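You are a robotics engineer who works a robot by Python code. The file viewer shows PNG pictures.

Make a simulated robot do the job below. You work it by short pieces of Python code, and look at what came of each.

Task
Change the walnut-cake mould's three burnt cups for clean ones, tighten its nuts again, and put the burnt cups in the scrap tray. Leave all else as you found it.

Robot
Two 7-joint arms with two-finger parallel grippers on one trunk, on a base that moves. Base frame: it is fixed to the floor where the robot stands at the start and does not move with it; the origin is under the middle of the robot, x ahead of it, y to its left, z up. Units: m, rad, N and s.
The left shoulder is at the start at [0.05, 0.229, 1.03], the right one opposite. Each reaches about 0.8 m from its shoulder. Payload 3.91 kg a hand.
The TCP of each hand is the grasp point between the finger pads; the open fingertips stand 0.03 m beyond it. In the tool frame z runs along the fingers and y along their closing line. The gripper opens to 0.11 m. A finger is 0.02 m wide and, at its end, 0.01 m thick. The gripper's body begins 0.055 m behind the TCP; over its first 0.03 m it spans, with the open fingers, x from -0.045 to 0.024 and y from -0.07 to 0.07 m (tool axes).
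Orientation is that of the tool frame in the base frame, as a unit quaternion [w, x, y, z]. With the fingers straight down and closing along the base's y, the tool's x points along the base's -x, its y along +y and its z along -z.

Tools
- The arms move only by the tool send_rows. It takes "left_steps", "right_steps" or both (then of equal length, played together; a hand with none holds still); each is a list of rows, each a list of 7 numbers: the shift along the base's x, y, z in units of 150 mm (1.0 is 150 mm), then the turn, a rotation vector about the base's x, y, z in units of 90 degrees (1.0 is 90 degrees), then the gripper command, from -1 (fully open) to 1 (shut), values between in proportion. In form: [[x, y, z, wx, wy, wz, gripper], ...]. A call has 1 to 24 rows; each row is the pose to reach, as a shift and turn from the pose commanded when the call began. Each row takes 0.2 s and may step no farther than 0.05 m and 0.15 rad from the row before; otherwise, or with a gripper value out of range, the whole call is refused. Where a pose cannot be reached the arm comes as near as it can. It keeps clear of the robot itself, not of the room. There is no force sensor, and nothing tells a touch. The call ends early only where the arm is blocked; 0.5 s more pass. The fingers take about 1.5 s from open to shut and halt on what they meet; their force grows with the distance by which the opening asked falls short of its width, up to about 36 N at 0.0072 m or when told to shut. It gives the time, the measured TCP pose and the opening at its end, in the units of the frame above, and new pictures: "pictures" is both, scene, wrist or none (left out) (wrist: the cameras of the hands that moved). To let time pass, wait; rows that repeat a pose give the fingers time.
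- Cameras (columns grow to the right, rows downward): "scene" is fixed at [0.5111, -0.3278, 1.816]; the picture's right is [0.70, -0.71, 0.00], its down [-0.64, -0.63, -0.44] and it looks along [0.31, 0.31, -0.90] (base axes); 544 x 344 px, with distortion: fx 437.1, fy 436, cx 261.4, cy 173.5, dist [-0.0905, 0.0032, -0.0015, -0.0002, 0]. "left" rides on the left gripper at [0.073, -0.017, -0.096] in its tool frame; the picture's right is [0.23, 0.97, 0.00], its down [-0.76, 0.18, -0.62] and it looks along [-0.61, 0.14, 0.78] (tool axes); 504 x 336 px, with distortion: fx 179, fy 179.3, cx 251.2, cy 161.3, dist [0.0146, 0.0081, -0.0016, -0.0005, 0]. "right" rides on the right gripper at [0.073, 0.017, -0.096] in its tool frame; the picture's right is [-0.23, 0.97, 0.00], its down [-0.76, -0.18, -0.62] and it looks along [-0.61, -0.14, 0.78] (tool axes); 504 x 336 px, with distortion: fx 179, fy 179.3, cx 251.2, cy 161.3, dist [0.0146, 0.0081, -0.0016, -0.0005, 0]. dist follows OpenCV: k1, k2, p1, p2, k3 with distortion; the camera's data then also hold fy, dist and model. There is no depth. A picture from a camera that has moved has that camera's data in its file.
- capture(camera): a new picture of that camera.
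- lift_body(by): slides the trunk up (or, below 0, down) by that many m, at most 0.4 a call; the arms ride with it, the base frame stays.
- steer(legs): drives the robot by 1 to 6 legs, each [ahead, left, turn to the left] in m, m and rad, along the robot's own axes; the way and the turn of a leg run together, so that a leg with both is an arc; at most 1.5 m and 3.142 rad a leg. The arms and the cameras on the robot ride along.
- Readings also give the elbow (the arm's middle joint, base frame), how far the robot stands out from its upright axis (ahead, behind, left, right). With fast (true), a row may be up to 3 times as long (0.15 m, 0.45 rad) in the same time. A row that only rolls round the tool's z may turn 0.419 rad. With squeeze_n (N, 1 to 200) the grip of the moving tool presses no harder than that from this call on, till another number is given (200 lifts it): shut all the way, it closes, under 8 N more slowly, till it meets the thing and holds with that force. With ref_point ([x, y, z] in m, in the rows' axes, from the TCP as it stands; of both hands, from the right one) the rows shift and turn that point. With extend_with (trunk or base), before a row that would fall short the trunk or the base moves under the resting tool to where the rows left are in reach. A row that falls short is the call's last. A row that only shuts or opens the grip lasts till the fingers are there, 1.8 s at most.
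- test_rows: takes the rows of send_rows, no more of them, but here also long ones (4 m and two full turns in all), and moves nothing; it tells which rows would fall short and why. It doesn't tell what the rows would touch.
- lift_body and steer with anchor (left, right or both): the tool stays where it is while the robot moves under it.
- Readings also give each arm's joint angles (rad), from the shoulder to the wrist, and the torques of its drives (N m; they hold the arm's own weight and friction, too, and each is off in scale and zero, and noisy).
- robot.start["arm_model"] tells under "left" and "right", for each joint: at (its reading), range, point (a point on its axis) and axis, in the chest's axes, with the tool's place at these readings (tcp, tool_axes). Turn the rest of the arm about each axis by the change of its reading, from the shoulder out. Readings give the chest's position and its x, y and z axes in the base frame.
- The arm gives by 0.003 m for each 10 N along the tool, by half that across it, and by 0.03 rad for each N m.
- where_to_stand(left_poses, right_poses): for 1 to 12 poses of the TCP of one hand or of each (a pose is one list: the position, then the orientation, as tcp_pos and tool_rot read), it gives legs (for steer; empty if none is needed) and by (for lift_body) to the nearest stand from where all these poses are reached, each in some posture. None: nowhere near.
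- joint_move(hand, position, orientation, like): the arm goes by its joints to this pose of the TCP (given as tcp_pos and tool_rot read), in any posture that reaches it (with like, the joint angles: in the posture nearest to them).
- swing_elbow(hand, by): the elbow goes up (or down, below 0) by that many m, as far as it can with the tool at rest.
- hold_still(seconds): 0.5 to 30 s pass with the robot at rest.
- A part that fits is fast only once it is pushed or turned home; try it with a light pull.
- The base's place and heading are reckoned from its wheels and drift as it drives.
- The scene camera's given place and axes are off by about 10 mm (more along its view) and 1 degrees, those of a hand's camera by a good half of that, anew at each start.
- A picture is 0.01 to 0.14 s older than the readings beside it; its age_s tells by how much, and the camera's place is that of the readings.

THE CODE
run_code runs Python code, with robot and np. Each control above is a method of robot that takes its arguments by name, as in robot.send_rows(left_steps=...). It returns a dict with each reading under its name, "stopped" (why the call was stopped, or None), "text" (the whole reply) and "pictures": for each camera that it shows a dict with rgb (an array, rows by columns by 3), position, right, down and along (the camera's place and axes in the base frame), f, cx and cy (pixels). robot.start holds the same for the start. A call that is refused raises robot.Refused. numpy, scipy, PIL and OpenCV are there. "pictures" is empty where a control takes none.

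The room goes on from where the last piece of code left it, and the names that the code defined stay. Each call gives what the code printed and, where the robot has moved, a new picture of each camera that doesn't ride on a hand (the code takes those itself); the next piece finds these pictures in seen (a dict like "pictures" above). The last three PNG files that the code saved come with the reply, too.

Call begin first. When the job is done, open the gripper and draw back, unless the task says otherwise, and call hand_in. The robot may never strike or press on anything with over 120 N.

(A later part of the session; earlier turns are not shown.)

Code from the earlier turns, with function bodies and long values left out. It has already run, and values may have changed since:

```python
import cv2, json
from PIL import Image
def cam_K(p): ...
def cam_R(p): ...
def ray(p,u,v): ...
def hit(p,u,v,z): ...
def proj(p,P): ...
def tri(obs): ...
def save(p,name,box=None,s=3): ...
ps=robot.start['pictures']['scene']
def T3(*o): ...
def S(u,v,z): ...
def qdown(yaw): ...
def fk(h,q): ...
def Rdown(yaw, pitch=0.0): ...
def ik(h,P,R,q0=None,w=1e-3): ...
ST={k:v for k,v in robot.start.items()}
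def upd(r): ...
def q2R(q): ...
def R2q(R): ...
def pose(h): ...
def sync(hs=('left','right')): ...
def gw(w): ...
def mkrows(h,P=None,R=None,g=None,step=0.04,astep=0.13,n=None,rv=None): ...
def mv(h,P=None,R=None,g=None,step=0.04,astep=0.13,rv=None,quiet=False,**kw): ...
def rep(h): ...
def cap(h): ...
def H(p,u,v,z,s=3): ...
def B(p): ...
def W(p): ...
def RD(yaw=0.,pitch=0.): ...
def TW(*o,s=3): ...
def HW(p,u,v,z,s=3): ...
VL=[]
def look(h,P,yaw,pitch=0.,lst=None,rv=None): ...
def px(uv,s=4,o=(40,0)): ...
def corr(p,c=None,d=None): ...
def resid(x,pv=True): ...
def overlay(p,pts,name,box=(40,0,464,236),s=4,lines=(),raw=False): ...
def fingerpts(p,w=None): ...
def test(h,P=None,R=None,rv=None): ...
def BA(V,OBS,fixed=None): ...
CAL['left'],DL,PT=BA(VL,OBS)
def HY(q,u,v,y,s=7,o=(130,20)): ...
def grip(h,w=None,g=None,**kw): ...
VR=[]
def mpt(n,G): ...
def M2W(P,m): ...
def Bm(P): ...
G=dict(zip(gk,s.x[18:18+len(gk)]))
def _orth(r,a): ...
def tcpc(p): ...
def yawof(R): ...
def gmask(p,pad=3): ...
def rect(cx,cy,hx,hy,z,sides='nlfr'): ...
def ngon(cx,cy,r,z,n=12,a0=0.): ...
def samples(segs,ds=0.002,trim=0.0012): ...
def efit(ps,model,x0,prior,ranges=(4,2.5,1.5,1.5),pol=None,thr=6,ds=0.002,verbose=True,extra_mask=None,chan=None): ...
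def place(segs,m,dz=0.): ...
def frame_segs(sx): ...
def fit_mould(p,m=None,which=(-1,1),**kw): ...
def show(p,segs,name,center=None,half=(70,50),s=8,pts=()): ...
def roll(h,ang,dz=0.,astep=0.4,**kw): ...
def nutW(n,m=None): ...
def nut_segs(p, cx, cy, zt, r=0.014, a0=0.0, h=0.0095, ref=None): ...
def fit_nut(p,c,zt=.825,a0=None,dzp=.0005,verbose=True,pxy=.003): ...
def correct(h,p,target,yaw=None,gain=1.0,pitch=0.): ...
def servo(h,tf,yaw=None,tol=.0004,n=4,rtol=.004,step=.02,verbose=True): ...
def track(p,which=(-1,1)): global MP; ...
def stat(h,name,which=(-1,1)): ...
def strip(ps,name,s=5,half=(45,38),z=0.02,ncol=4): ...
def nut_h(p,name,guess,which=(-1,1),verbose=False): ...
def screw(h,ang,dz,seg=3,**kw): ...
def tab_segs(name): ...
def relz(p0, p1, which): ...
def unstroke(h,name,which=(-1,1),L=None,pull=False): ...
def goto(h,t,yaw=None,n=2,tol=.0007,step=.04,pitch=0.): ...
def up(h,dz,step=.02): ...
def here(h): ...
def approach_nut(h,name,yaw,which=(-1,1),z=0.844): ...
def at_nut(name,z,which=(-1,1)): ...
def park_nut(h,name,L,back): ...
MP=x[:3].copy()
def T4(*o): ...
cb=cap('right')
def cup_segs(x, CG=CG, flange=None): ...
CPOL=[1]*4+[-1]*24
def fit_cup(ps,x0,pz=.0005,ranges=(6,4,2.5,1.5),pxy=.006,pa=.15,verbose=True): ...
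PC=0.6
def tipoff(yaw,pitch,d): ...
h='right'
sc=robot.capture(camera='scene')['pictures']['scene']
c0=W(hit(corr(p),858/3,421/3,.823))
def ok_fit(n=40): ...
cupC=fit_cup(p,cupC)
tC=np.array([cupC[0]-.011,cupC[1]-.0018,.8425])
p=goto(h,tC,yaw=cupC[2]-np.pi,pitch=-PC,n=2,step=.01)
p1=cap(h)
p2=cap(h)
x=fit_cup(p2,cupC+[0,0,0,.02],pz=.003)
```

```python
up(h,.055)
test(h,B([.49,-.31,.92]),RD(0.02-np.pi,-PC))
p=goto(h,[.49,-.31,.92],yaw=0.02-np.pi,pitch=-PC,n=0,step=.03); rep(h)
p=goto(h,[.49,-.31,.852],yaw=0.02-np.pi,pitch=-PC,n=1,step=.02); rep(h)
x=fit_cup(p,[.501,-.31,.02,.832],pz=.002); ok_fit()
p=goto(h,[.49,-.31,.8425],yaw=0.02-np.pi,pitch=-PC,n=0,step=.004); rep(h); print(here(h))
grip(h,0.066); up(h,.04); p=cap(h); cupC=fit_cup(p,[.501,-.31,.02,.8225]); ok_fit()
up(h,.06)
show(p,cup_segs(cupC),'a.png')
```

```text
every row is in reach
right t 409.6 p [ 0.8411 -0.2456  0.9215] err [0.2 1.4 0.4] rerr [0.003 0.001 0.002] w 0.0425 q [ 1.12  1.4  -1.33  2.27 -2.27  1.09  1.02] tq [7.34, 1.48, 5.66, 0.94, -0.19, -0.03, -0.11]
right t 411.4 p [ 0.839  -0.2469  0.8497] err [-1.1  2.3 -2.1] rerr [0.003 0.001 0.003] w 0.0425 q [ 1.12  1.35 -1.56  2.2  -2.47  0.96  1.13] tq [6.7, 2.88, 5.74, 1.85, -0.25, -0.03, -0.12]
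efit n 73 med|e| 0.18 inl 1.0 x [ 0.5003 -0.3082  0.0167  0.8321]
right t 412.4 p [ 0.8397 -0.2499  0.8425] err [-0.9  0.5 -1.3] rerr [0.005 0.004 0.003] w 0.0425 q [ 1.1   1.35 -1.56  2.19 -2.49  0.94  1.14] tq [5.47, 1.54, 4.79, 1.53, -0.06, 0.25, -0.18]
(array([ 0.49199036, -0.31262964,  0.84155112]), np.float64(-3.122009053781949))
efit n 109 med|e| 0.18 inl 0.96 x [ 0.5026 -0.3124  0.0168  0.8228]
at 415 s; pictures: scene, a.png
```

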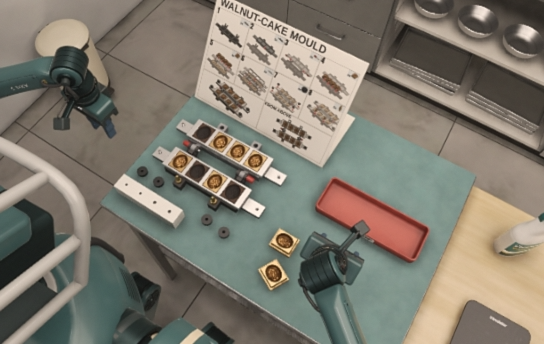

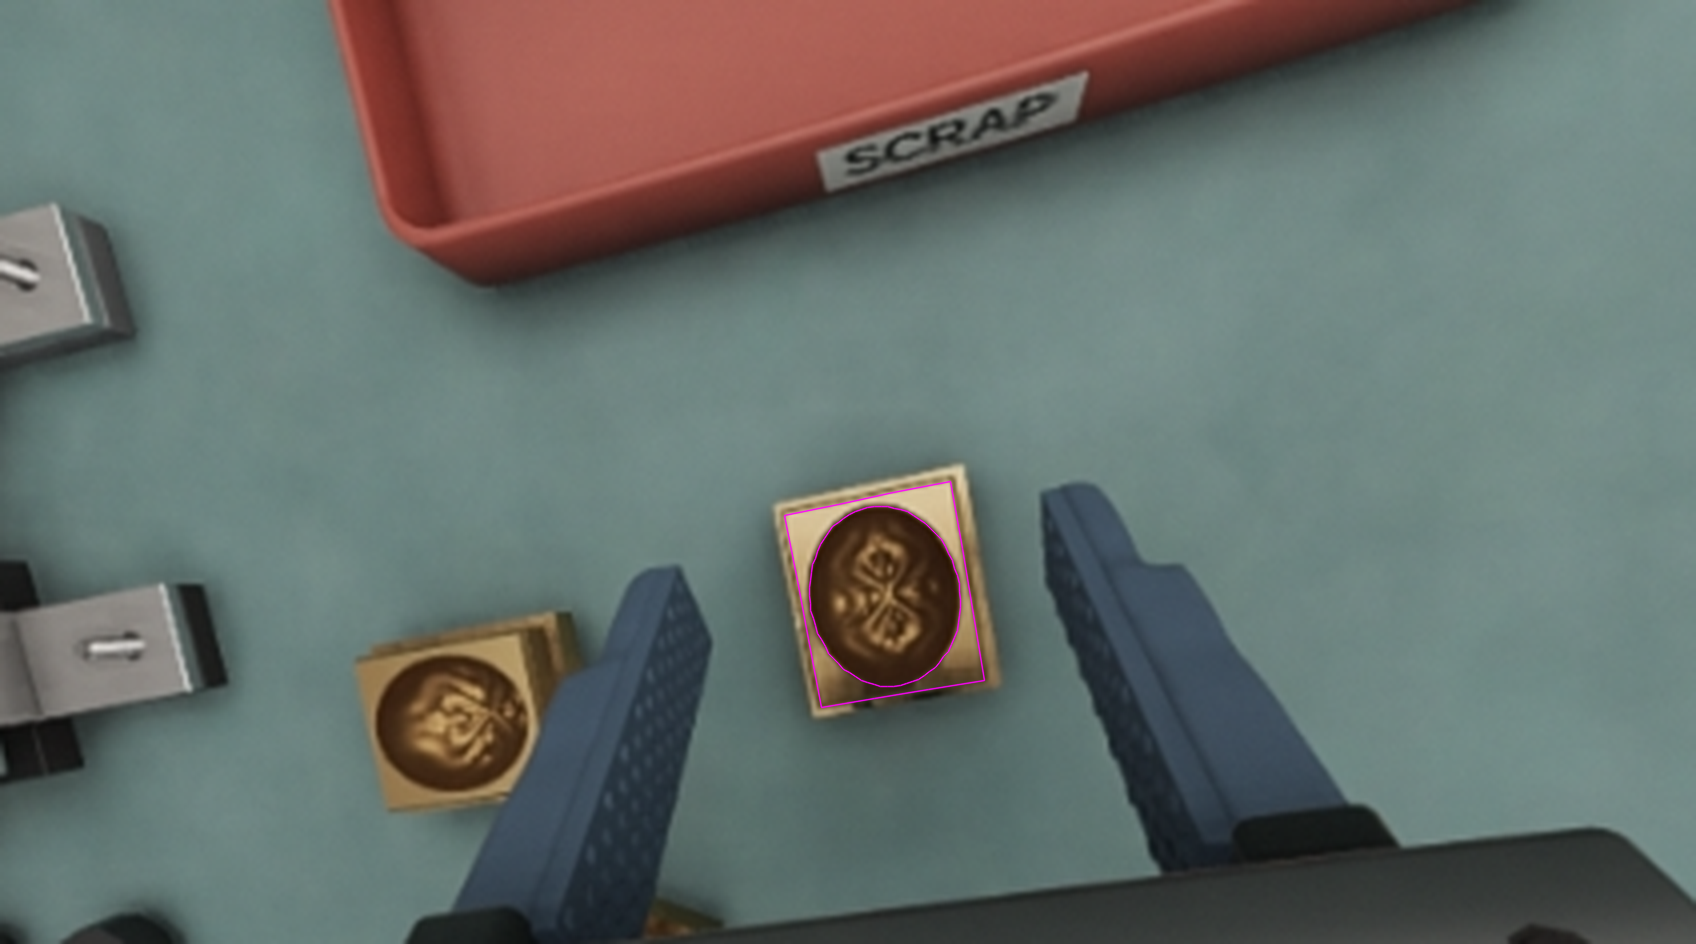

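```python
goto('right',[.47,-.30,1.0],yaw=0.02-np.pi,pitch=0,n=0); rep('right')
h='left'; grip(h,0.072)
def frameW(sx,m=None): return M2W([sx*G['hx'],0,G['zt']],MP if m is None else m)[0]
c=frameW(-1)
goto(h,[c[0],c[1],.95],yaw=MP[2]+np.pi/2,n=0)
def at_frame(sx,z):
    def tf(p):
        x=track(p,(sx,)); ok_fit(); c=frameW(sx,x); return np.array([c[0],c[1],z+.5*x[3]])
    return tf
goto(h,[c[0],c[1],.885],yaw=MP[2]+np.pi/2,n=0)
p=servo(h,at_frame(-1,.875),yaw=MP[2]+np.pi/2,n=2,tol=.0006); print(MP); rep(h)
x,S_=fit_mould(p); show(p,place(S_,x[:3],x[3]),'a.png')
```

```text
right t 416.8 p [ 0.8162 -0.2416  0.9995] err [-1.7  2.2 -1.2] rerr [ 0.    -0.001  0.002] w 0.0667 q [ 1.48  1.15 -1.27  1.98 -1.52  1.78  0.81] tq [9.12, -0.89, 5.68, -0.19, 0.11, 0.42, -0.02]
 servo 0 d [ 1.   1.9 -9. ] rv [3. 3. 5.]
 servo 1 d [ 0.5  0.  -1.1] rv [-1. -3. -3.]
 servo 2 d [-1.2 -0.3 -0.3] rv [-1. -2. -4.]
[0.57240686 0.05977396 0.02001012]
left t 423.2 p [0.7868 0.1191 0.8763] err [ 1.7 -2.2 -1. ] rerr [0.003 0.004 0.001] w 0.0725 q [ 1.31  0.39 -1.44  1.61 -1.81  1.61 -0.35] tq [19.6, -0.35, 3.79, 0.45, 0.07, -0.12, -0.16]
efit n 394 med|e| 0.25 inl 0.85 x [5.722e-01 6.010e-02 2.150e-02 5.000e-04]
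at 423 s; pictures: scene, a.png
```

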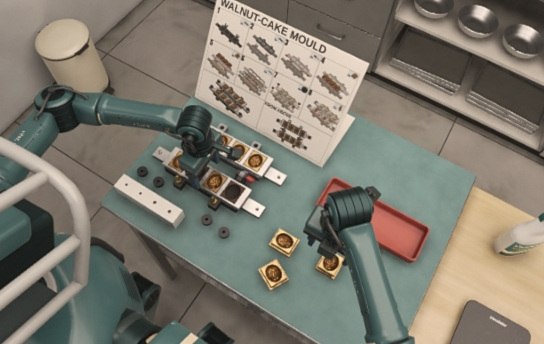

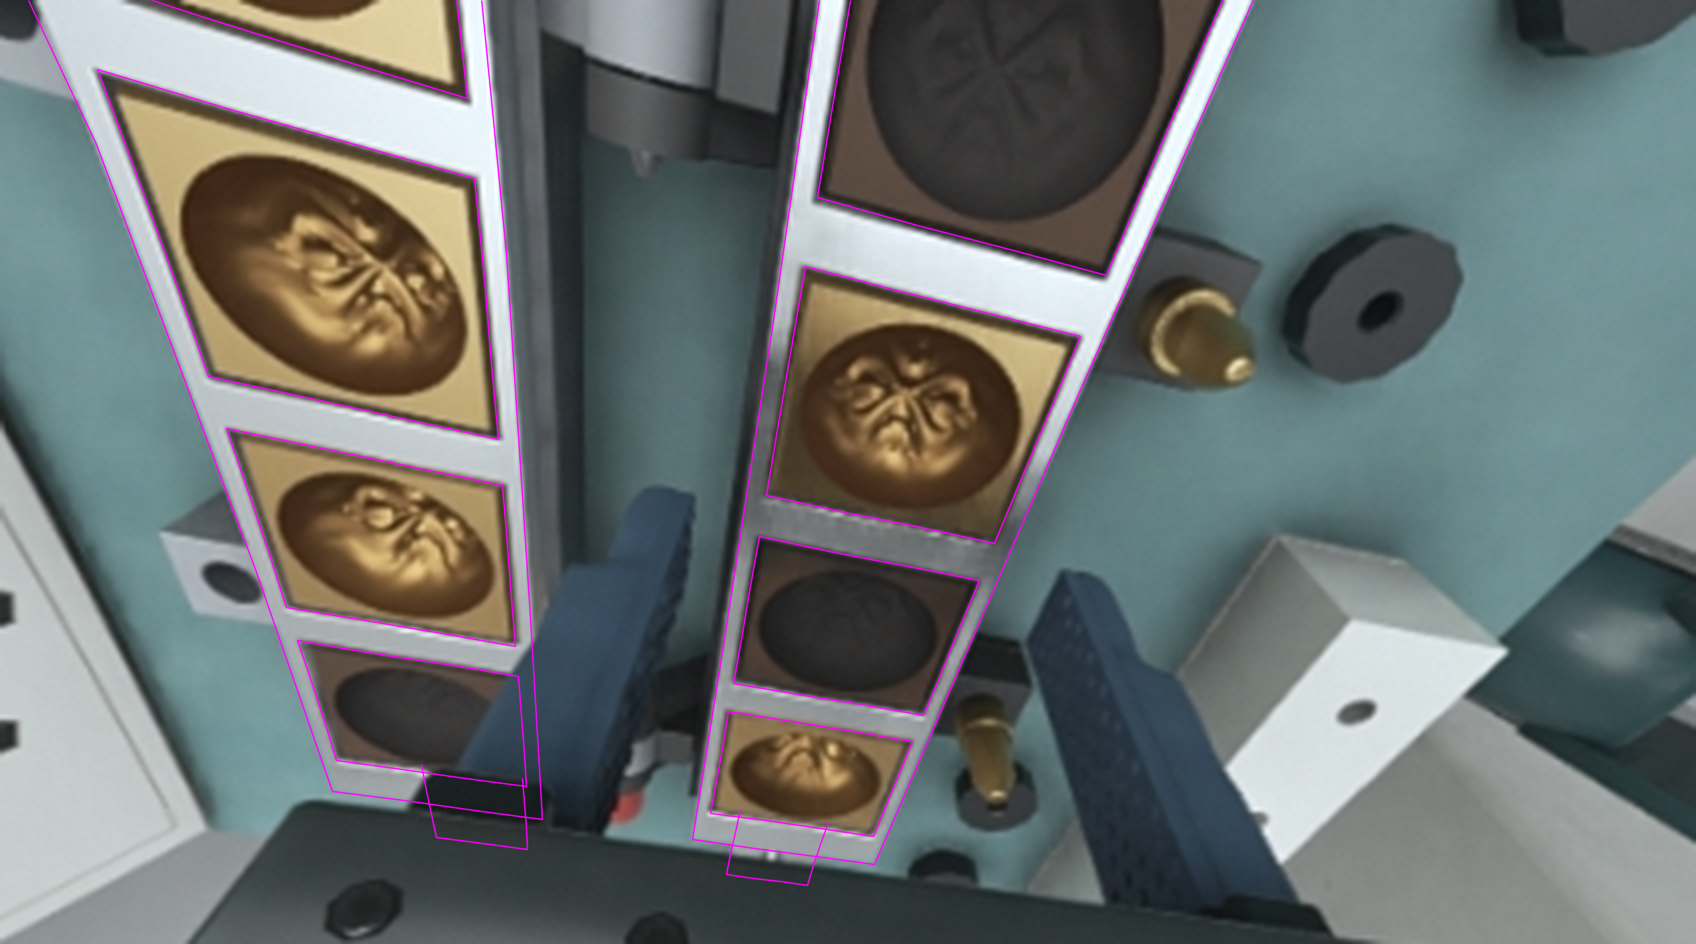

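```python
up(h,-.021,step=.008)
p=servo(h,at_frame(-1,.8535),yaw=MP[2]+np.pi/2,n=3,tol=.0005); rep(h)
REFN=[p]
grip(h,g=1.0); rep(h); REFN.append(cap(h))
assert .05<ST['left_width']<.063
for dz in (.004,.005,.006,.008):
    up(h,dz,step=.004); rep(h); REFN.append(cap(h))
    if ST['left_joint torques'][0]>24.5: print('resists'); break
strip([REFN[1],REFN[3],REFN[-1]],'a.png',ncol=3,s=3,half=(100,100))
```

```text
servo 0 d [-0.5 -1.5  1.1] rv [-3. -2. -5.]
 servo 1 d [-0.  -0.3 -1. ] rv [ 7.  2. -7.]
 servo 2 d [-0.   0.1 -0.2] rv [-3. -0.  4.]
 servo 3 d [ 0.3  1.4 -0.7] rv [-1. -2.  3.]
left t 425.7 p [0.7877 0.1186 0.8547] err [ 2.7 -0.9 -1.4] rerr [ 0.001  0.002 -0.001] w 0.0725 q [ 1.27  0.38 -1.47  1.6  -1.84  1.57 -0.36] tq [20.51, -1.19, 3.57, 0.7, 0.04, 0.04, -0.09]
left t 427.0 p [0.7878 0.1187 0.8546] err [ 2.8 -0.8 -1.5] rerr [ 0.004  0.003 -0.001] w 0.0587 q [ 1.27  0.38 -1.47  1.6  -1.84  1.57 -0.36] tq [20.37, -0.95, 3.63, 0.87, 0.01, -0.06, -0.1]
left t 427.9 p [0.7871 0.1183 0.8573] err [ 2.1 -1.2 -2.8] rerr [-0.001  0.004 -0.001] w 0.0587 q [ 1.28  0.38 -1.46  1.6  -1.84  1.58 -0.36] tq [21.95, -0.87, 4.45, 1.07, 0.05, 0.03, -0.04]
left t 428.7 p [0.7886 0.1181 0.8635] err [ 3.6 -1.4 -1.6] rerr [ 0.004  0.003 -0.001] w 0.0587 q [ 1.29  0.39 -1.46  1.6  -1.83  1.59 -0.36] tq [22.33, -0.42, 4.25, 0.93, 0.15, 0.03, -0.12]
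left t 429.4 p [0.7877 0.1178 0.8698] err [ 2.7 -1.7 -1.3] rerr [ 0.001  0.002 -0.001] w 0.0587 q [ 1.3   0.39 -1.45  1.61 -1.82  1.6  -0.35] tq [22.16, -1.34, 4.26, 0.9, 0.04, 0.02, -0.12]
left t 430.3 p [0.7887 0.1185 0.8783] err [ 3.7 -1.  -0.8] rerr [ 0.002  0.004 -0.001] w 0.0587 q [ 1.31  0.38 -1.44  1.61 -1.81  1.61 -0.35] tq [22.16, -1.5, 4.67, 0.83, 0.15, 0.03, -0.07]
at 430 s; pictures: scene, a.png
```

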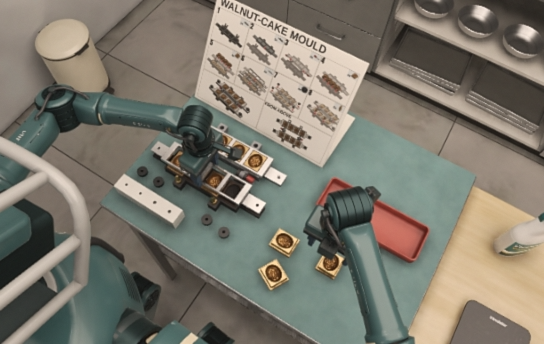

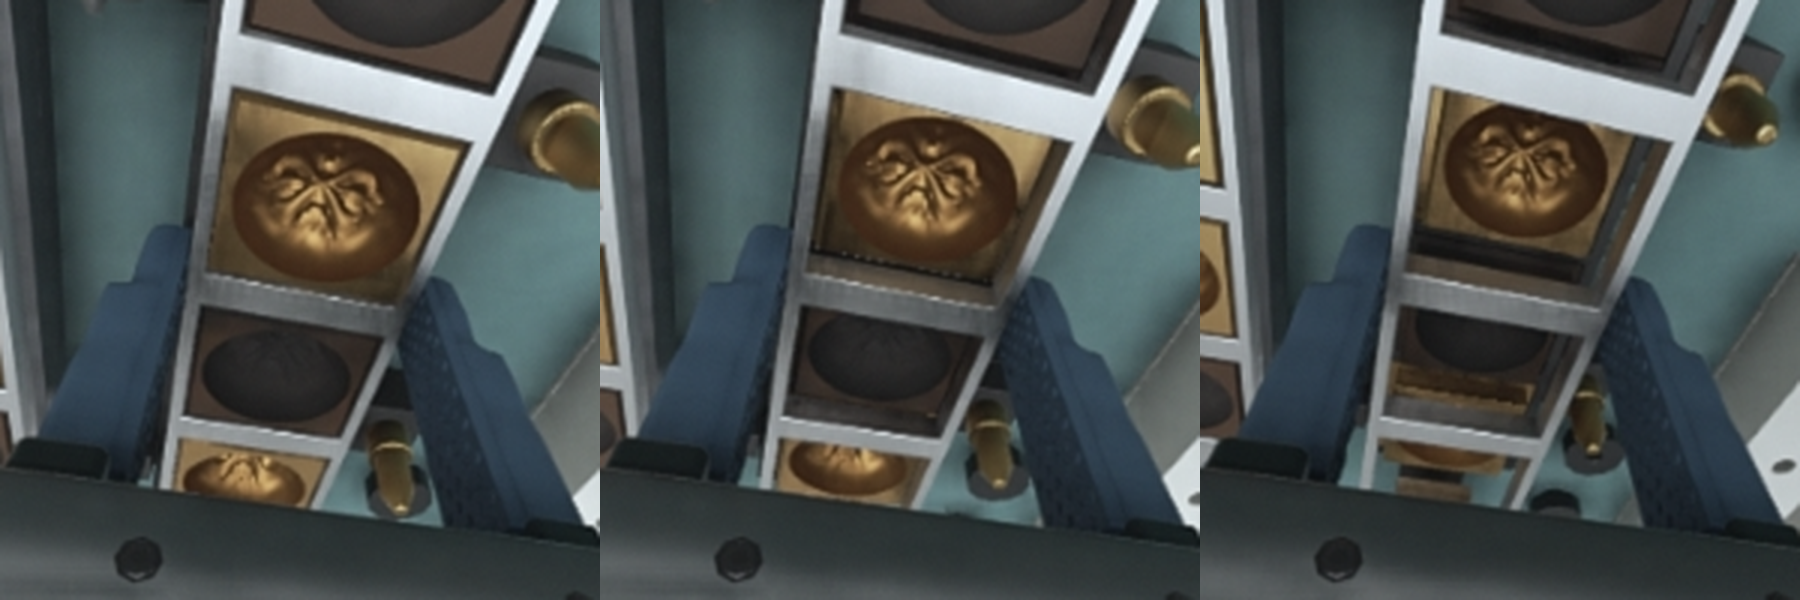

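```python
up(h,.015,step=.008); REFN.append(cap(h)); up(h,.07)
test(h,B([.49,.43,.98]))
mv(h,B([.49,.43,.98]),step=.025); REFN.append(cap(h))
h='right'
roll(h,-np.pi/2,astep=.38,quiet=True)
goto(h,[.53,-.02,.96],yaw=MP[2]-1.5*np.pi,n=0); rep(h)
o1=cap(h); save(o1,'a.png',box=(40,0,464,236),s=4)
goto(h,[.52,.09,.93],yaw=MP[2]-1.5*np.pi,n=0); rep(h)
o2=cap(h); save(o2,'b.png',box=(40,0,464,236),s=4)
```

```text
every row is in reach
left t 436.0 p [0.6791 0.4753 0.9775] err [ 3.4  0.5 -2.5] rerr [-0.001  0.004 -0.001] w 0.0587 q [ 1.36  1.29 -1.21  1.7  -1.61  1.74 -1.16] tq [15.74, 0.93, 4.6, -0.18, 0.08, 0.04, -0.06]
right t 439.5 p [0.814  0.0459 0.9601] err [-0.8  3.4 -2.1] rerr [ 0.002  0.003 -0.003] w 0.0667 q [ 1.48  0.28 -1.4   1.52 -1.66  1.71  2.78] tq [13.39, -1.4, 5.64, 1.23, 0.09, 0.3, 0.02]
right t 440.5 p [0.7816 0.1484 0.9311] err [ 1.1  3.3 -1.2] rerr [ 0.    -0.     0.001] w 0.0667 q [ 1.5  -0.04 -1.51  1.25 -1.66  1.61  2.84] tq [13.12, -1.14, 5.73, 0.7, 0.09, 0.26, -0.13]
at 440 s; pictures: scene, a.png, b.png
```

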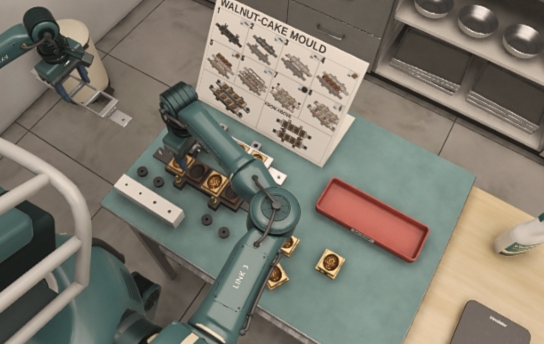

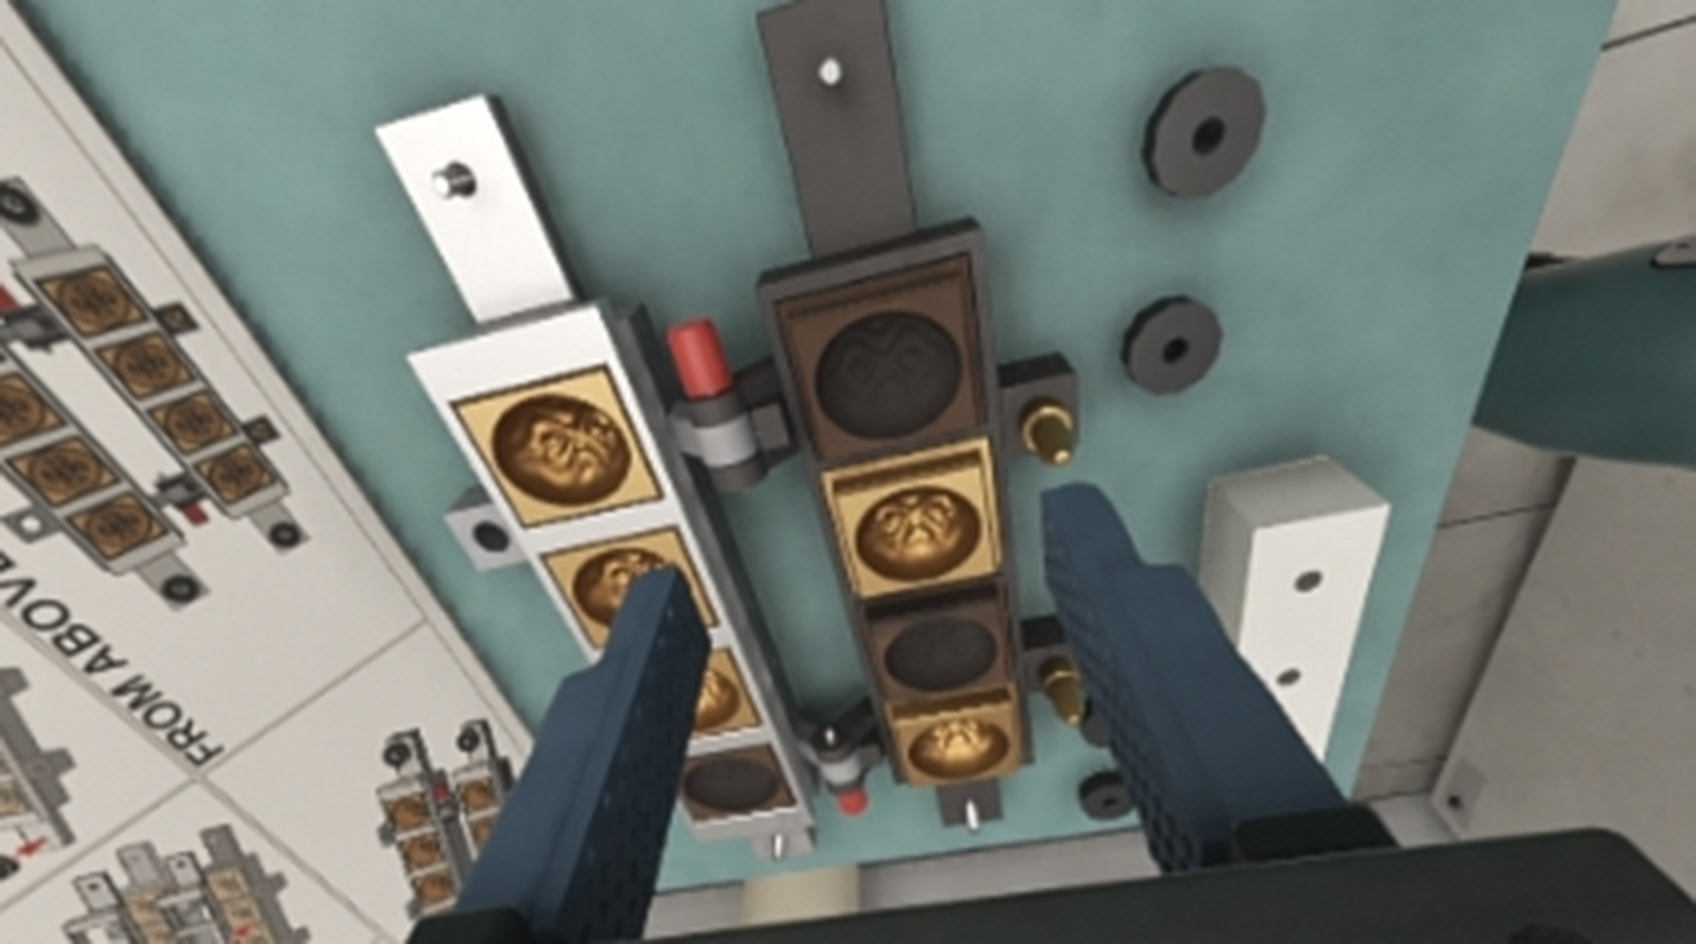

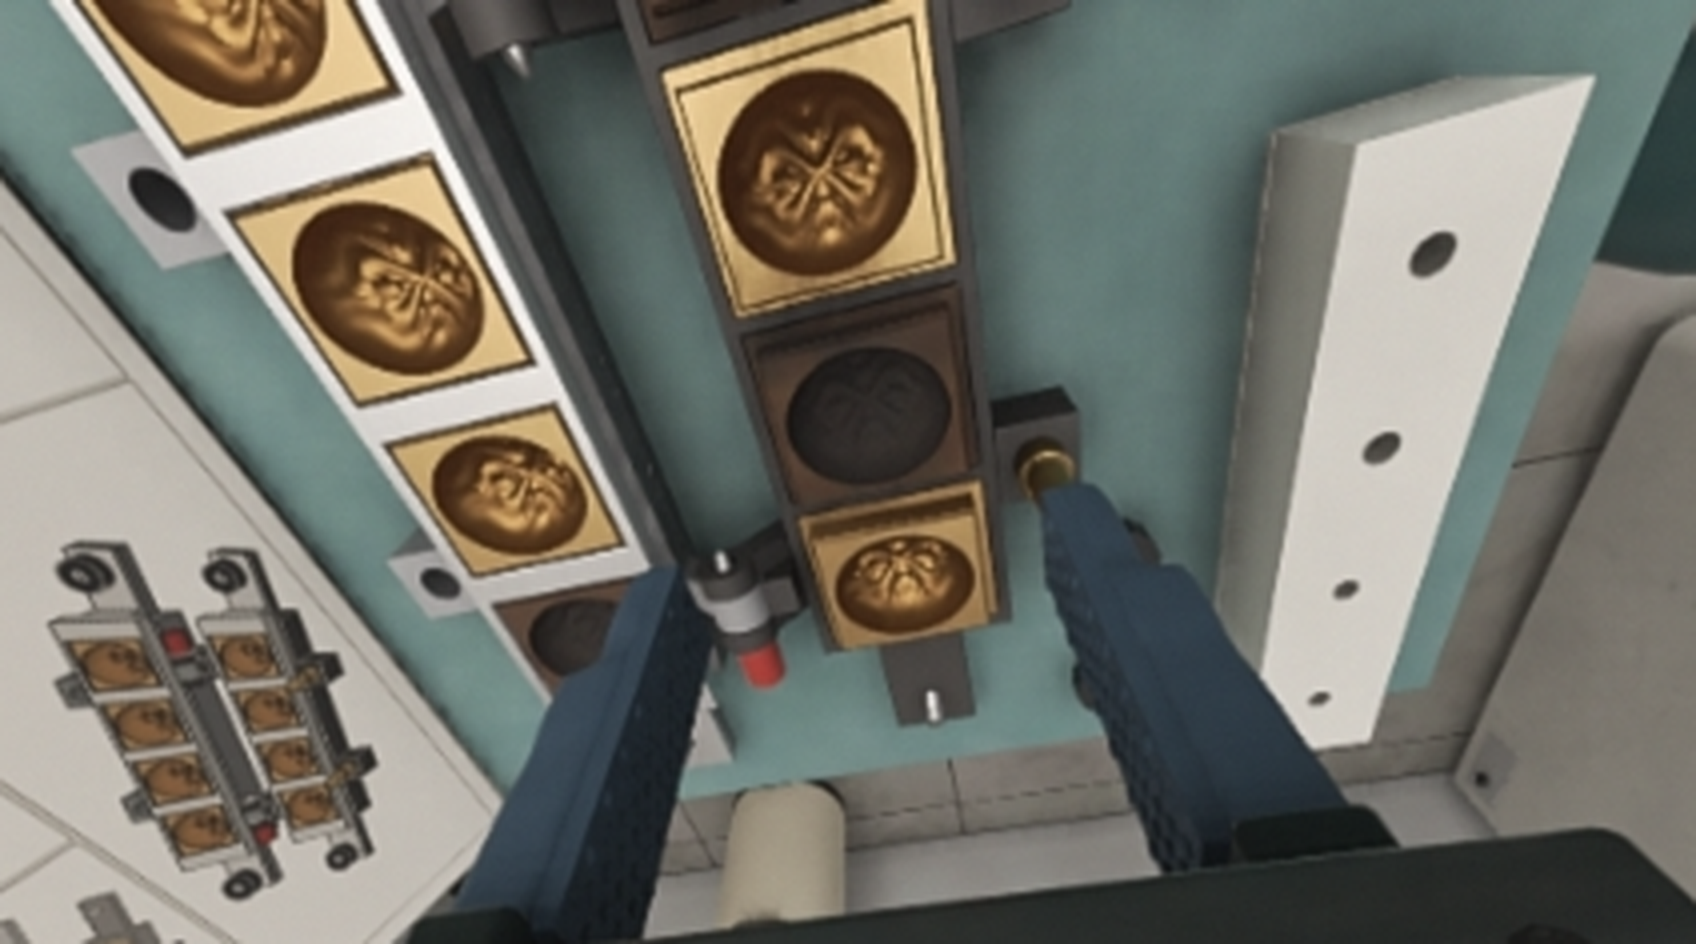

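```python
def toM(P,m=None):
    m=MP if m is None else m; c,s=np.cos(m[2]),np.sin(m[2]); d=np.array(P[:2])-m[:2]; return np.array([c*d[0]+s*d[1],-s*d[0]+c*d[1],P[2]])
for p in (o1,o2):
    x,_=fit_mould(p,which=(1,))
    for i in (1,3):
        c=M2W([-G['hx'],(2.5-i)*G['pit'],G['zt']],x)[0]; f=fit_cup(p,[c[0],c[1],x[2],c[2]+x[3]],ranges=(3,2,1.5),verbose=False); print(i,((f[:2]-c[:2])*1000).round(1),f[2:].round(4),np.round(efit.q,2))
MP=np.array([.5718,.0596,.022])
print('stop block');
for o in [((VR[2],(803,360)),(VR[3],(781,338)),(o1,(789,444))),((VR[2],(833,352)),(VR[3],(773,308)),(o1,(757,452))),((VR[2],(812,402)),(VR[3],(820,331)),(o1,(780,403))),((VR[2],(838,395)),(VR[3],(813,302)),(o1,(749,409)))]:
    print(toM(T4(*o)).round(4))
print('pin tip',toM(T4((o1,(1061,456)),(VR[1],(953,85)),(VR[2],(522,395)))).round(4))
print('base wall corner',toM(T4((o1,(981,231)),(VR[1],(734,222)))).round(4))
save(np.hstack([o1['rgb'][60:140,190:290],VR[5]['rgb'][50:130,210:310]]),'a.png',s=8)
```

```text
efit n 256 med|e| 0.18 inl 0.98 x [5.717e-01 6.090e-02 2.760e-02 2.000e-04]
1 [  0.6 -12.2] [0.0983 0.844 ] [112.     0.24   0.75]
3 [0.1 1. ] [0.0228 0.8328] [122.     0.18   0.97]
efit n 189 med|e| 0.11 inl 0.95 x [0.5707 0.0599 0.0266 0.0018]
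1 [1.3 0.8] [0.0175 0.8331] [122.     0.19   0.95]
3 [0.8 1. ] [0.0226 0.8322] [122.     0.21   0.98]
stop block
[ 0.5549 -0.0078  0.834 ] [array([0.2, 0.3]), array([-0.5,  0.1]), array([ 0.1, -0.3])]
[-0.0184 -0.0671  0.834 ]
[ 0.5644 -0.0077  0.8353] [array([0.4, 0.7]), array([-0.9, -0.3]), array([ 0.6, -0.3])]
[-0.0088 -0.0672  0.8353]
[ 0.5543 -0.0205  0.8342] [array([0.1, 0.1]), array([-0.2, -0. ]), array([ 0.2, -0.1])]
[-0.0192 -0.0797  0.8342]
[ 0.5631 -0.0204  0.8346] [array([0.5, 0.4]), array([-0.3, -0.3]), array([0.8, 0.1])]
[-0.0104 -0.0798  0.8346]
[0.4761 0.0052 0.851 ] [array([ 0.3, -0.1]), array([0.3, 0.1]), array([0.2, 0.1])]
pin tip [-0.0969 -0.0523  0.851 ]
[ 0.4911 -0.0505  0.8238] [array([-0.4,  0.5]), array([-0.5, -0.5])]
base wall corner [-0.0831 -0.1083  0.8238]
at 440 s; pictures: a.png
```

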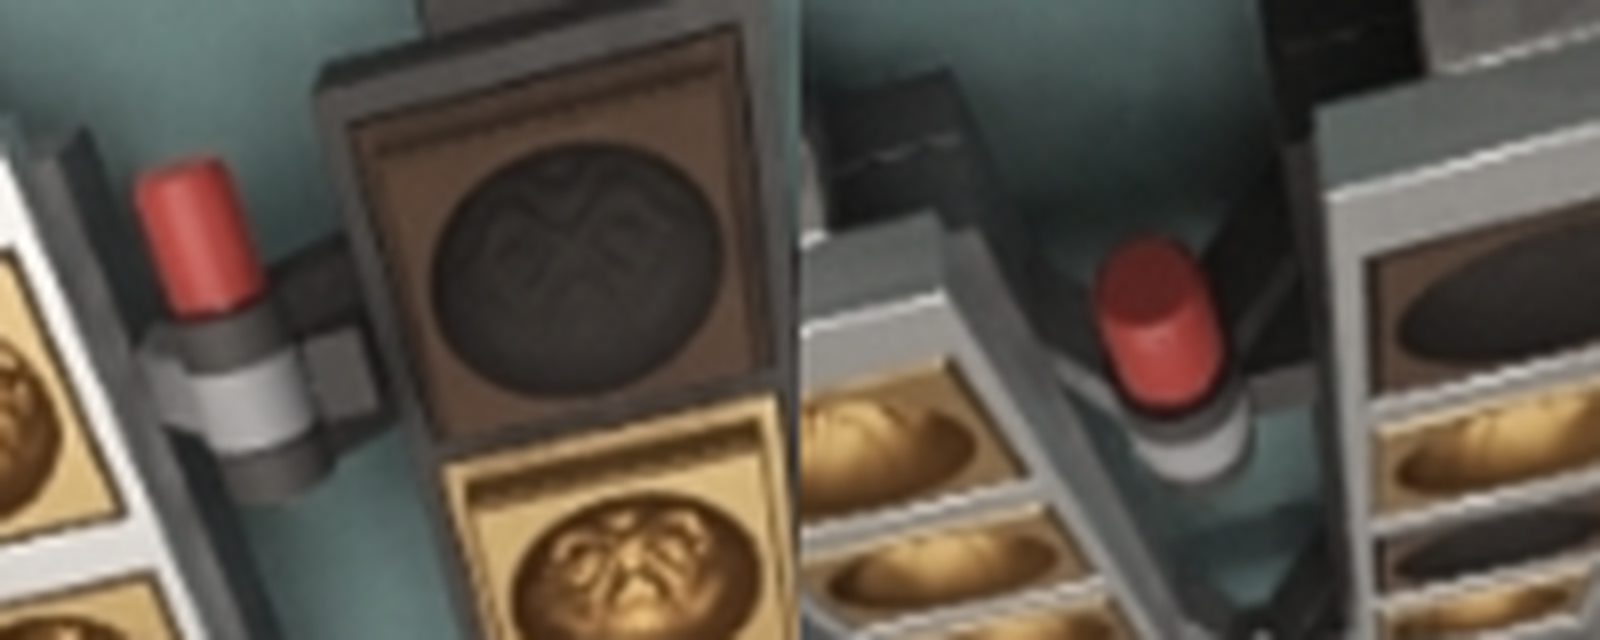

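```python
m0=np.array([0.5711,0.0618,0.0198])
def side(p,m,yM,name,D=None,x0=-.06,x1=.06,z0=.798,z1=.852,s=12000):
    xs=np.arange(x0,x1,1/s); zs=np.arange(z1,z0,-1/s); X,Z=np.meshgrid(xs,zs)
    P=M2W(np.c_[X.ravel(),np.full(X.size,yM),Z.ravel()],m); uv=proj(corr(p,None,D),Bm(P)).astype(np.float32).reshape(X.shape+(2,))
    im=cv2.remap(p['rgb'],uv[...,0],uv[...,1],cv2.INTER_CUBIC); im=(255*(im/255.)**.55).astype(np.uint8).copy()
    for x in np.arange(x0,x1+1e-6,.01):
        cv2.putText(im,'%d'%round(x*1000),(int((x-x0)*s)+2,12),0,.45,(255,255,0),1)
        for z in np.arange(.80,z1,.005): cv2.circle(im,(int((x-x0)*s),int((z1-z)*s)),2,(255,0,255),-1)
    for z in np.arange(.80,z1,.01): cv2.putText(im,'%d'%round(z*1000),(2,int((z1-z)*s)),0,.45,(255,255,0),1)
    Image.fromarray(im).save(name)
side(VL[7],m0,.088,'a.png',DL[7])
side(VR[5],np.array([.5715,.0608,.0218]),-.088,'b.png')
```

```text
at 440 s; pictures: a.png, b.png
```

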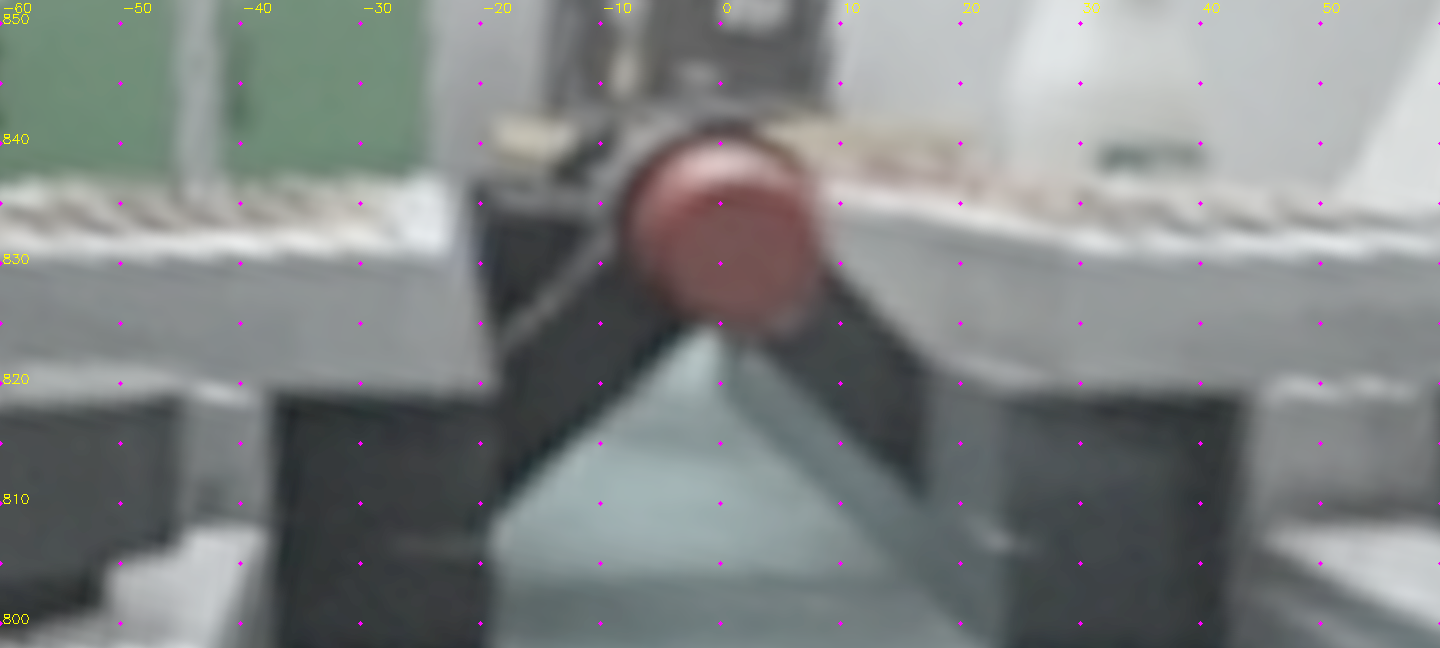

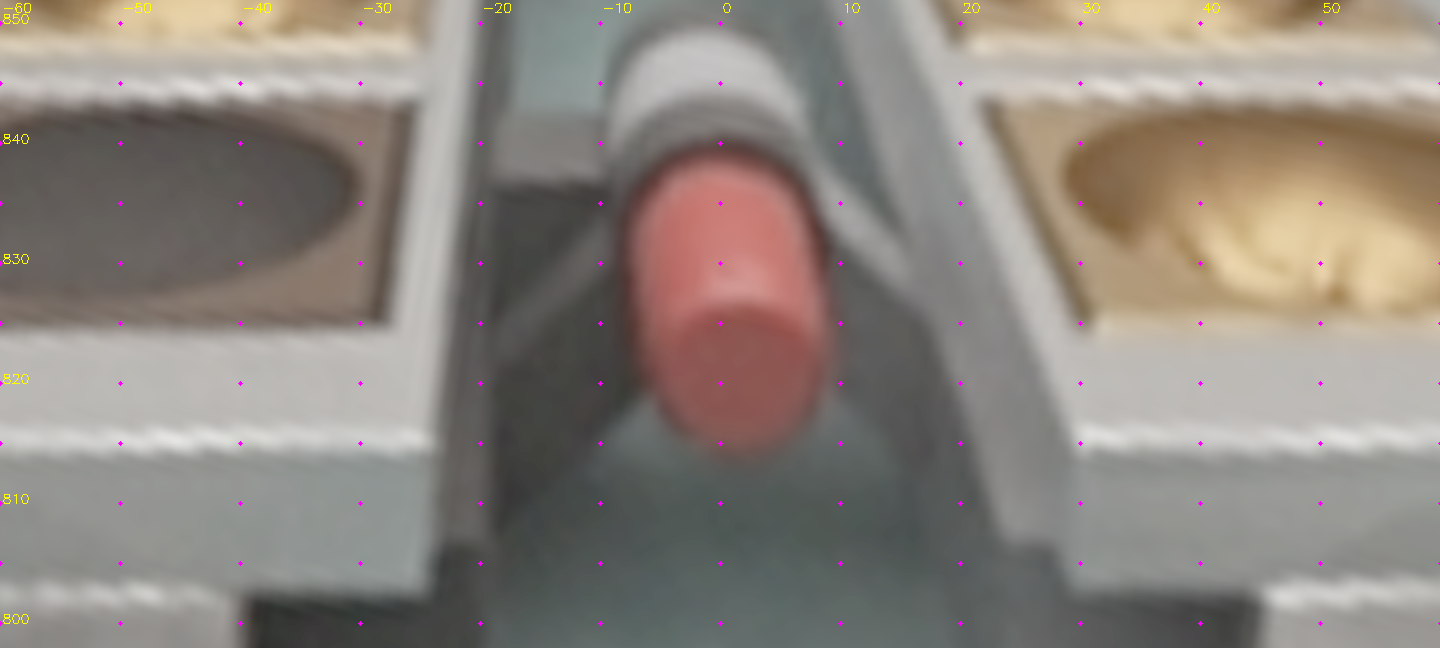

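```python
def pocketM(n): return np.array([(-1 if n[0]=='N' else 1)*G['hx'],(2.5-int(n[1]))*G['pit'],G['zt']])
def cups_model(ns):
    s=np.concatenate([cup_segs([*pocketM(n)[:2],0,G['zt']]) for n in ns]); return s,CPOL*len(ns)
def fit_half(p,ns,m,pz=.001,pa=.003,verbose=False,ranges=(3,2,1.5,1.5),**kw):
    s,pol=cups_model(ns)
    # parametrise about the visible cups so that yaw prior does not couple
    return efit(p,lambda x:place(s,x[:3],x[3]),list(m[:3])+[0],[.003,.003,pa,pz],pol=pol,ranges=ranges,verbose=verbose,**kw)
MN=fit_half([o1,o2],['N1','N3'],MP,pa=.02,verbose=True)[:3]
h='right'
up(h,.02); roll(h,np.pi,astep=.38,quiet=True); grip(h,0.058)
c=M2W(pocketM('N2'),MN)[0]
p=goto(h,[c[0],c[1],.91],yaw=MN[2]-np.pi/2,n=1); x=fit_half(p,['N1','N3'],MN,pa=.02,verbose=True); MN=x[:3]
def at_pocket(n,nb,z,off=(0,0),half='N'):
    def tf(p):
        x=fit_half(p,nb,MN if half=='N' else MF); ok_fit(30)
        c=M2W(pocketM(n)+[off[0],off[1],0],x)[0]; return np.array([c[0],c[1],z+.5*x[3]])
    return tf
up(h,-.035)
p=servo(h,at_pocket('N2',['N1','N3'],.872),yaw=MN[2]-np.pi/2,n=2,tol=.0006); rep(h)
x=fit_half(p,['N1','N3'],MN,verbose=True); show(p,place(cups_model(['N1','N2','N3'])[0],x[:3],x[3]),'a.png')
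```

```text
efit n 476 med|e| 0.29 inl 0.8 x [0.5717 0.0607 0.0212 0.0008]
efit n 244 med|e| 0.21 inl 0.95 x [ 5.709e-01  6.130e-02  1.930e-02 -3.000e-04]
 servo 0 d [-0.5  0.6 -2. ] rv [ 4.  8. -3.]
 servo 1 d [-0.6 -0.6  0.1] rv [ 0. -8.  6.]
 servo 2 d [ 0.7 -0.2 -0.3] rv [-3.  2. -1.]
right t 447.2 p [0.7785 0.1461 0.8735] err [ 0.7  1.3 -1.2] rerr [-0.001  0.     0.003] w 0.0584 q [ 1.44 -0.03 -1.62  1.26 -1.68  1.49 -0.29] tq [13.38, -2.45, 5.36, 0.3, 0.2, 0.28, -0.1]
efit n 243 med|e| 0.23 inl 0.94 x [5.716e-01 6.050e-02 1.920e-02 3.000e-04]
at 447 s; pictures: scene, a.png
```

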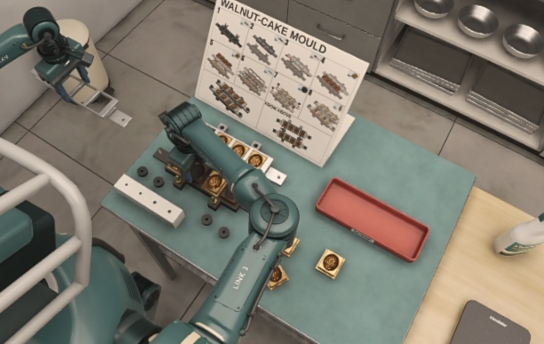

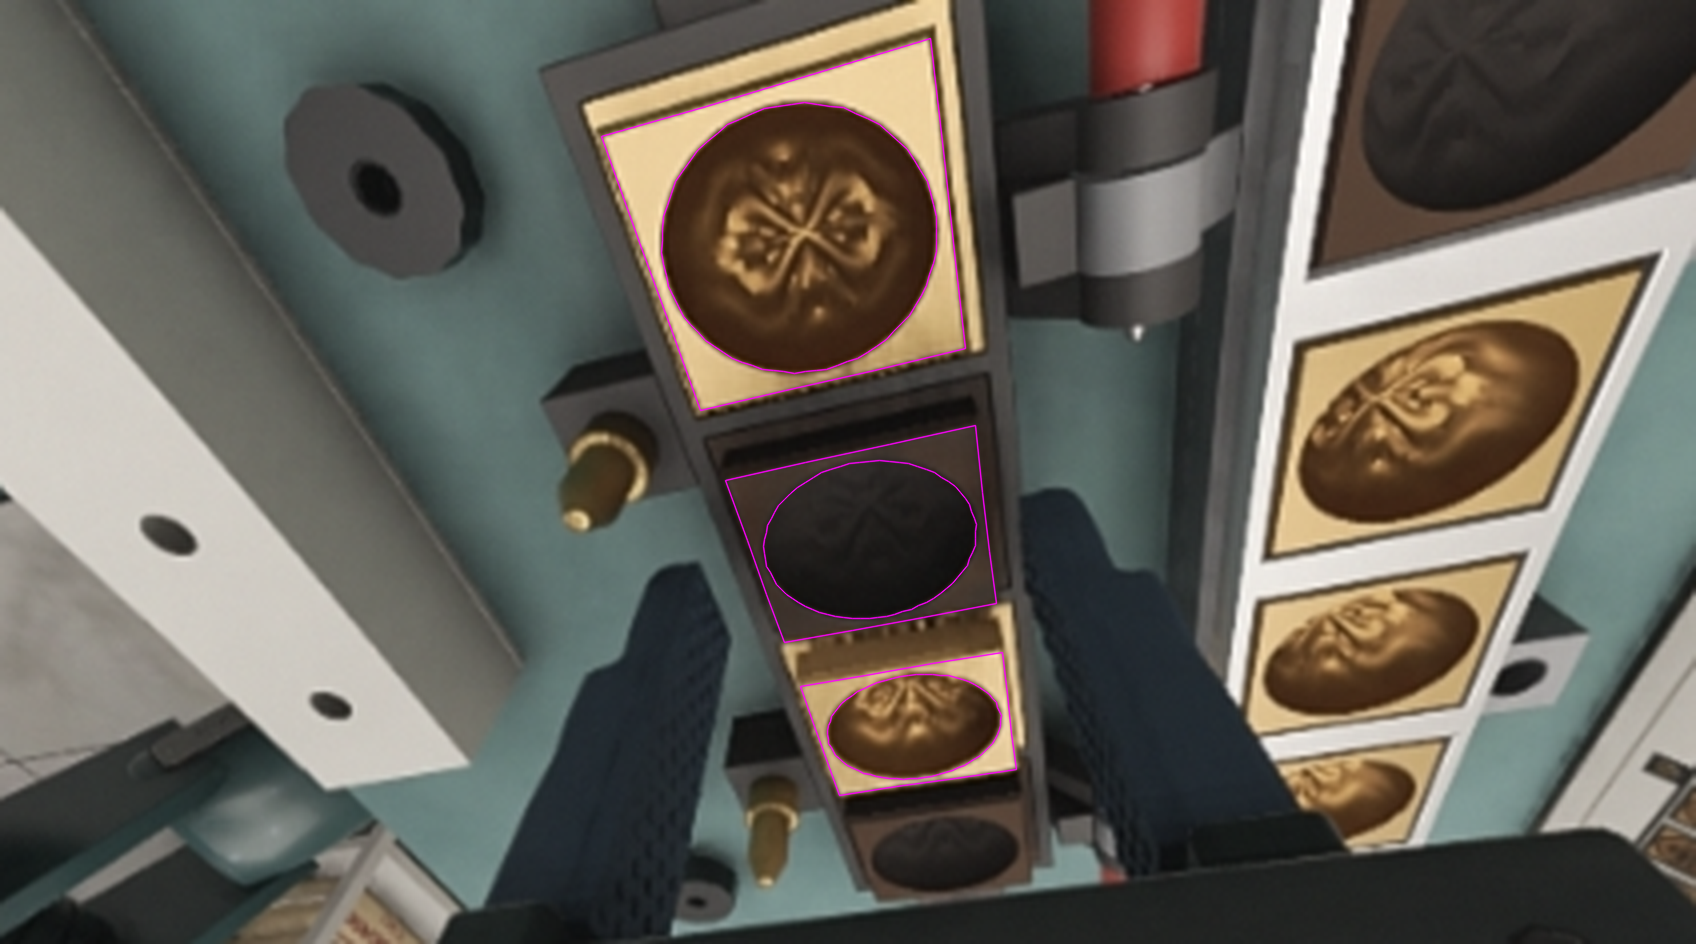

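```python
def hingeM(uv,z): return toM(W(hit(corr(p),*px(uv),z)),x[:3]).round(4)
print('stop',hingeM((1014,196),.8345),hingeM((1020,287),.8345),'knuckle',hingeM((1150,88),.842),hingeM((1140,162),.842),hingeM((1140,268),.842),hingeM((1137,325),.842))
up(h,-.018,step=.006)
p=servo(h,at_pocket('N2',['N1','N3'],.8535),n=2,tol=.0005); rep(h)
grip(h,g=1.0); rep(h); L=[cap(h)]
assert .044<ST['right_width']<.052
for dz in (.005,.008,.012):
    up(h,dz,step=.004); rep(h); L.append(cap(h))
    if ST['right_joint torques'][0]>17.5: print('resists'); break
strip([L[0],L[1],L[-1]],'a.png',ncol=3,s=4,half=(70,80))
```

```text
stop [-0.0187  0.0811  0.8345] [-0.0187  0.0687  0.8345] knuckle [-0.0022  0.0899  0.842 ] [-0.0031  0.0822  0.842 ] [-0.0026  0.0691  0.842 ] [-0.0028  0.0611  0.842 ]
 servo 0 d [ 1.2  1.  -1.3] rv [-3.  2.  0.]
 servo 1 d [ 0.3 -0.9 -0.2] rv [-3. -0.  0.]
 servo 2 d [-0.2 -0.2 -0.2] rv [-3.  1.  0.]
right t 449.4 p [0.7805 0.1455 0.855 ] err [ 1.2  0.3 -0.1] rerr [-0.001  0.     0.003] w 0.0584 q [ 1.41 -0.04 -1.64  1.24 -1.7   1.46 -0.3 ] tq [13.97, -2.14, 5.01, 0.88, 0.28, 0.41, -0.14]
right t 450.5 p [0.7801 0.1455 0.8553] err [0.8 0.3 0.2] rerr [-0.007 -0.     0.001] w 0.0497 q [ 1.41 -0.04 -1.64  1.24 -1.7   1.46 -0.3 ] tq [13.32, -1.96, 5.1, 0.95, 0.18, 0.27, -0.11]
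right t 451.5 p [0.7783 0.1474 0.8569] err [-1.   2.2 -3.2] rerr [-0.007 -0.003  0.001] w 0.0497 q [ 1.42 -0.04 -1.64  1.24 -1.7   1.47 -0.3 ] tq [14.87, -3.22, 5.9, 0.59, 0.24, 0.25, -0.12]
right t 452.3 p [0.7784 0.1464 0.8665] err [-0.9  1.2 -1.6] rerr [-0.007 -0.003  0.001] w 0.0497 q [ 1.43 -0.04 -1.63  1.25 -1.69  1.48 -0.29] tq [14.6, -1.83, 5.87, 0.55, 0.3, 0.36, -0.11]
right t 453.4 p [0.7777 0.1457 0.8799] err [-1.6  0.5 -0.2] rerr [-0.007 -0.003  0.001] w 0.0497 q [ 1.45 -0.03 -1.61  1.26 -1.68  1.5  -0.29] tq [14.55, -2.01, 6.34, 0.69, 0.27, 0.44, -0.02]
at 453 s; pictures: scene, a.png
```

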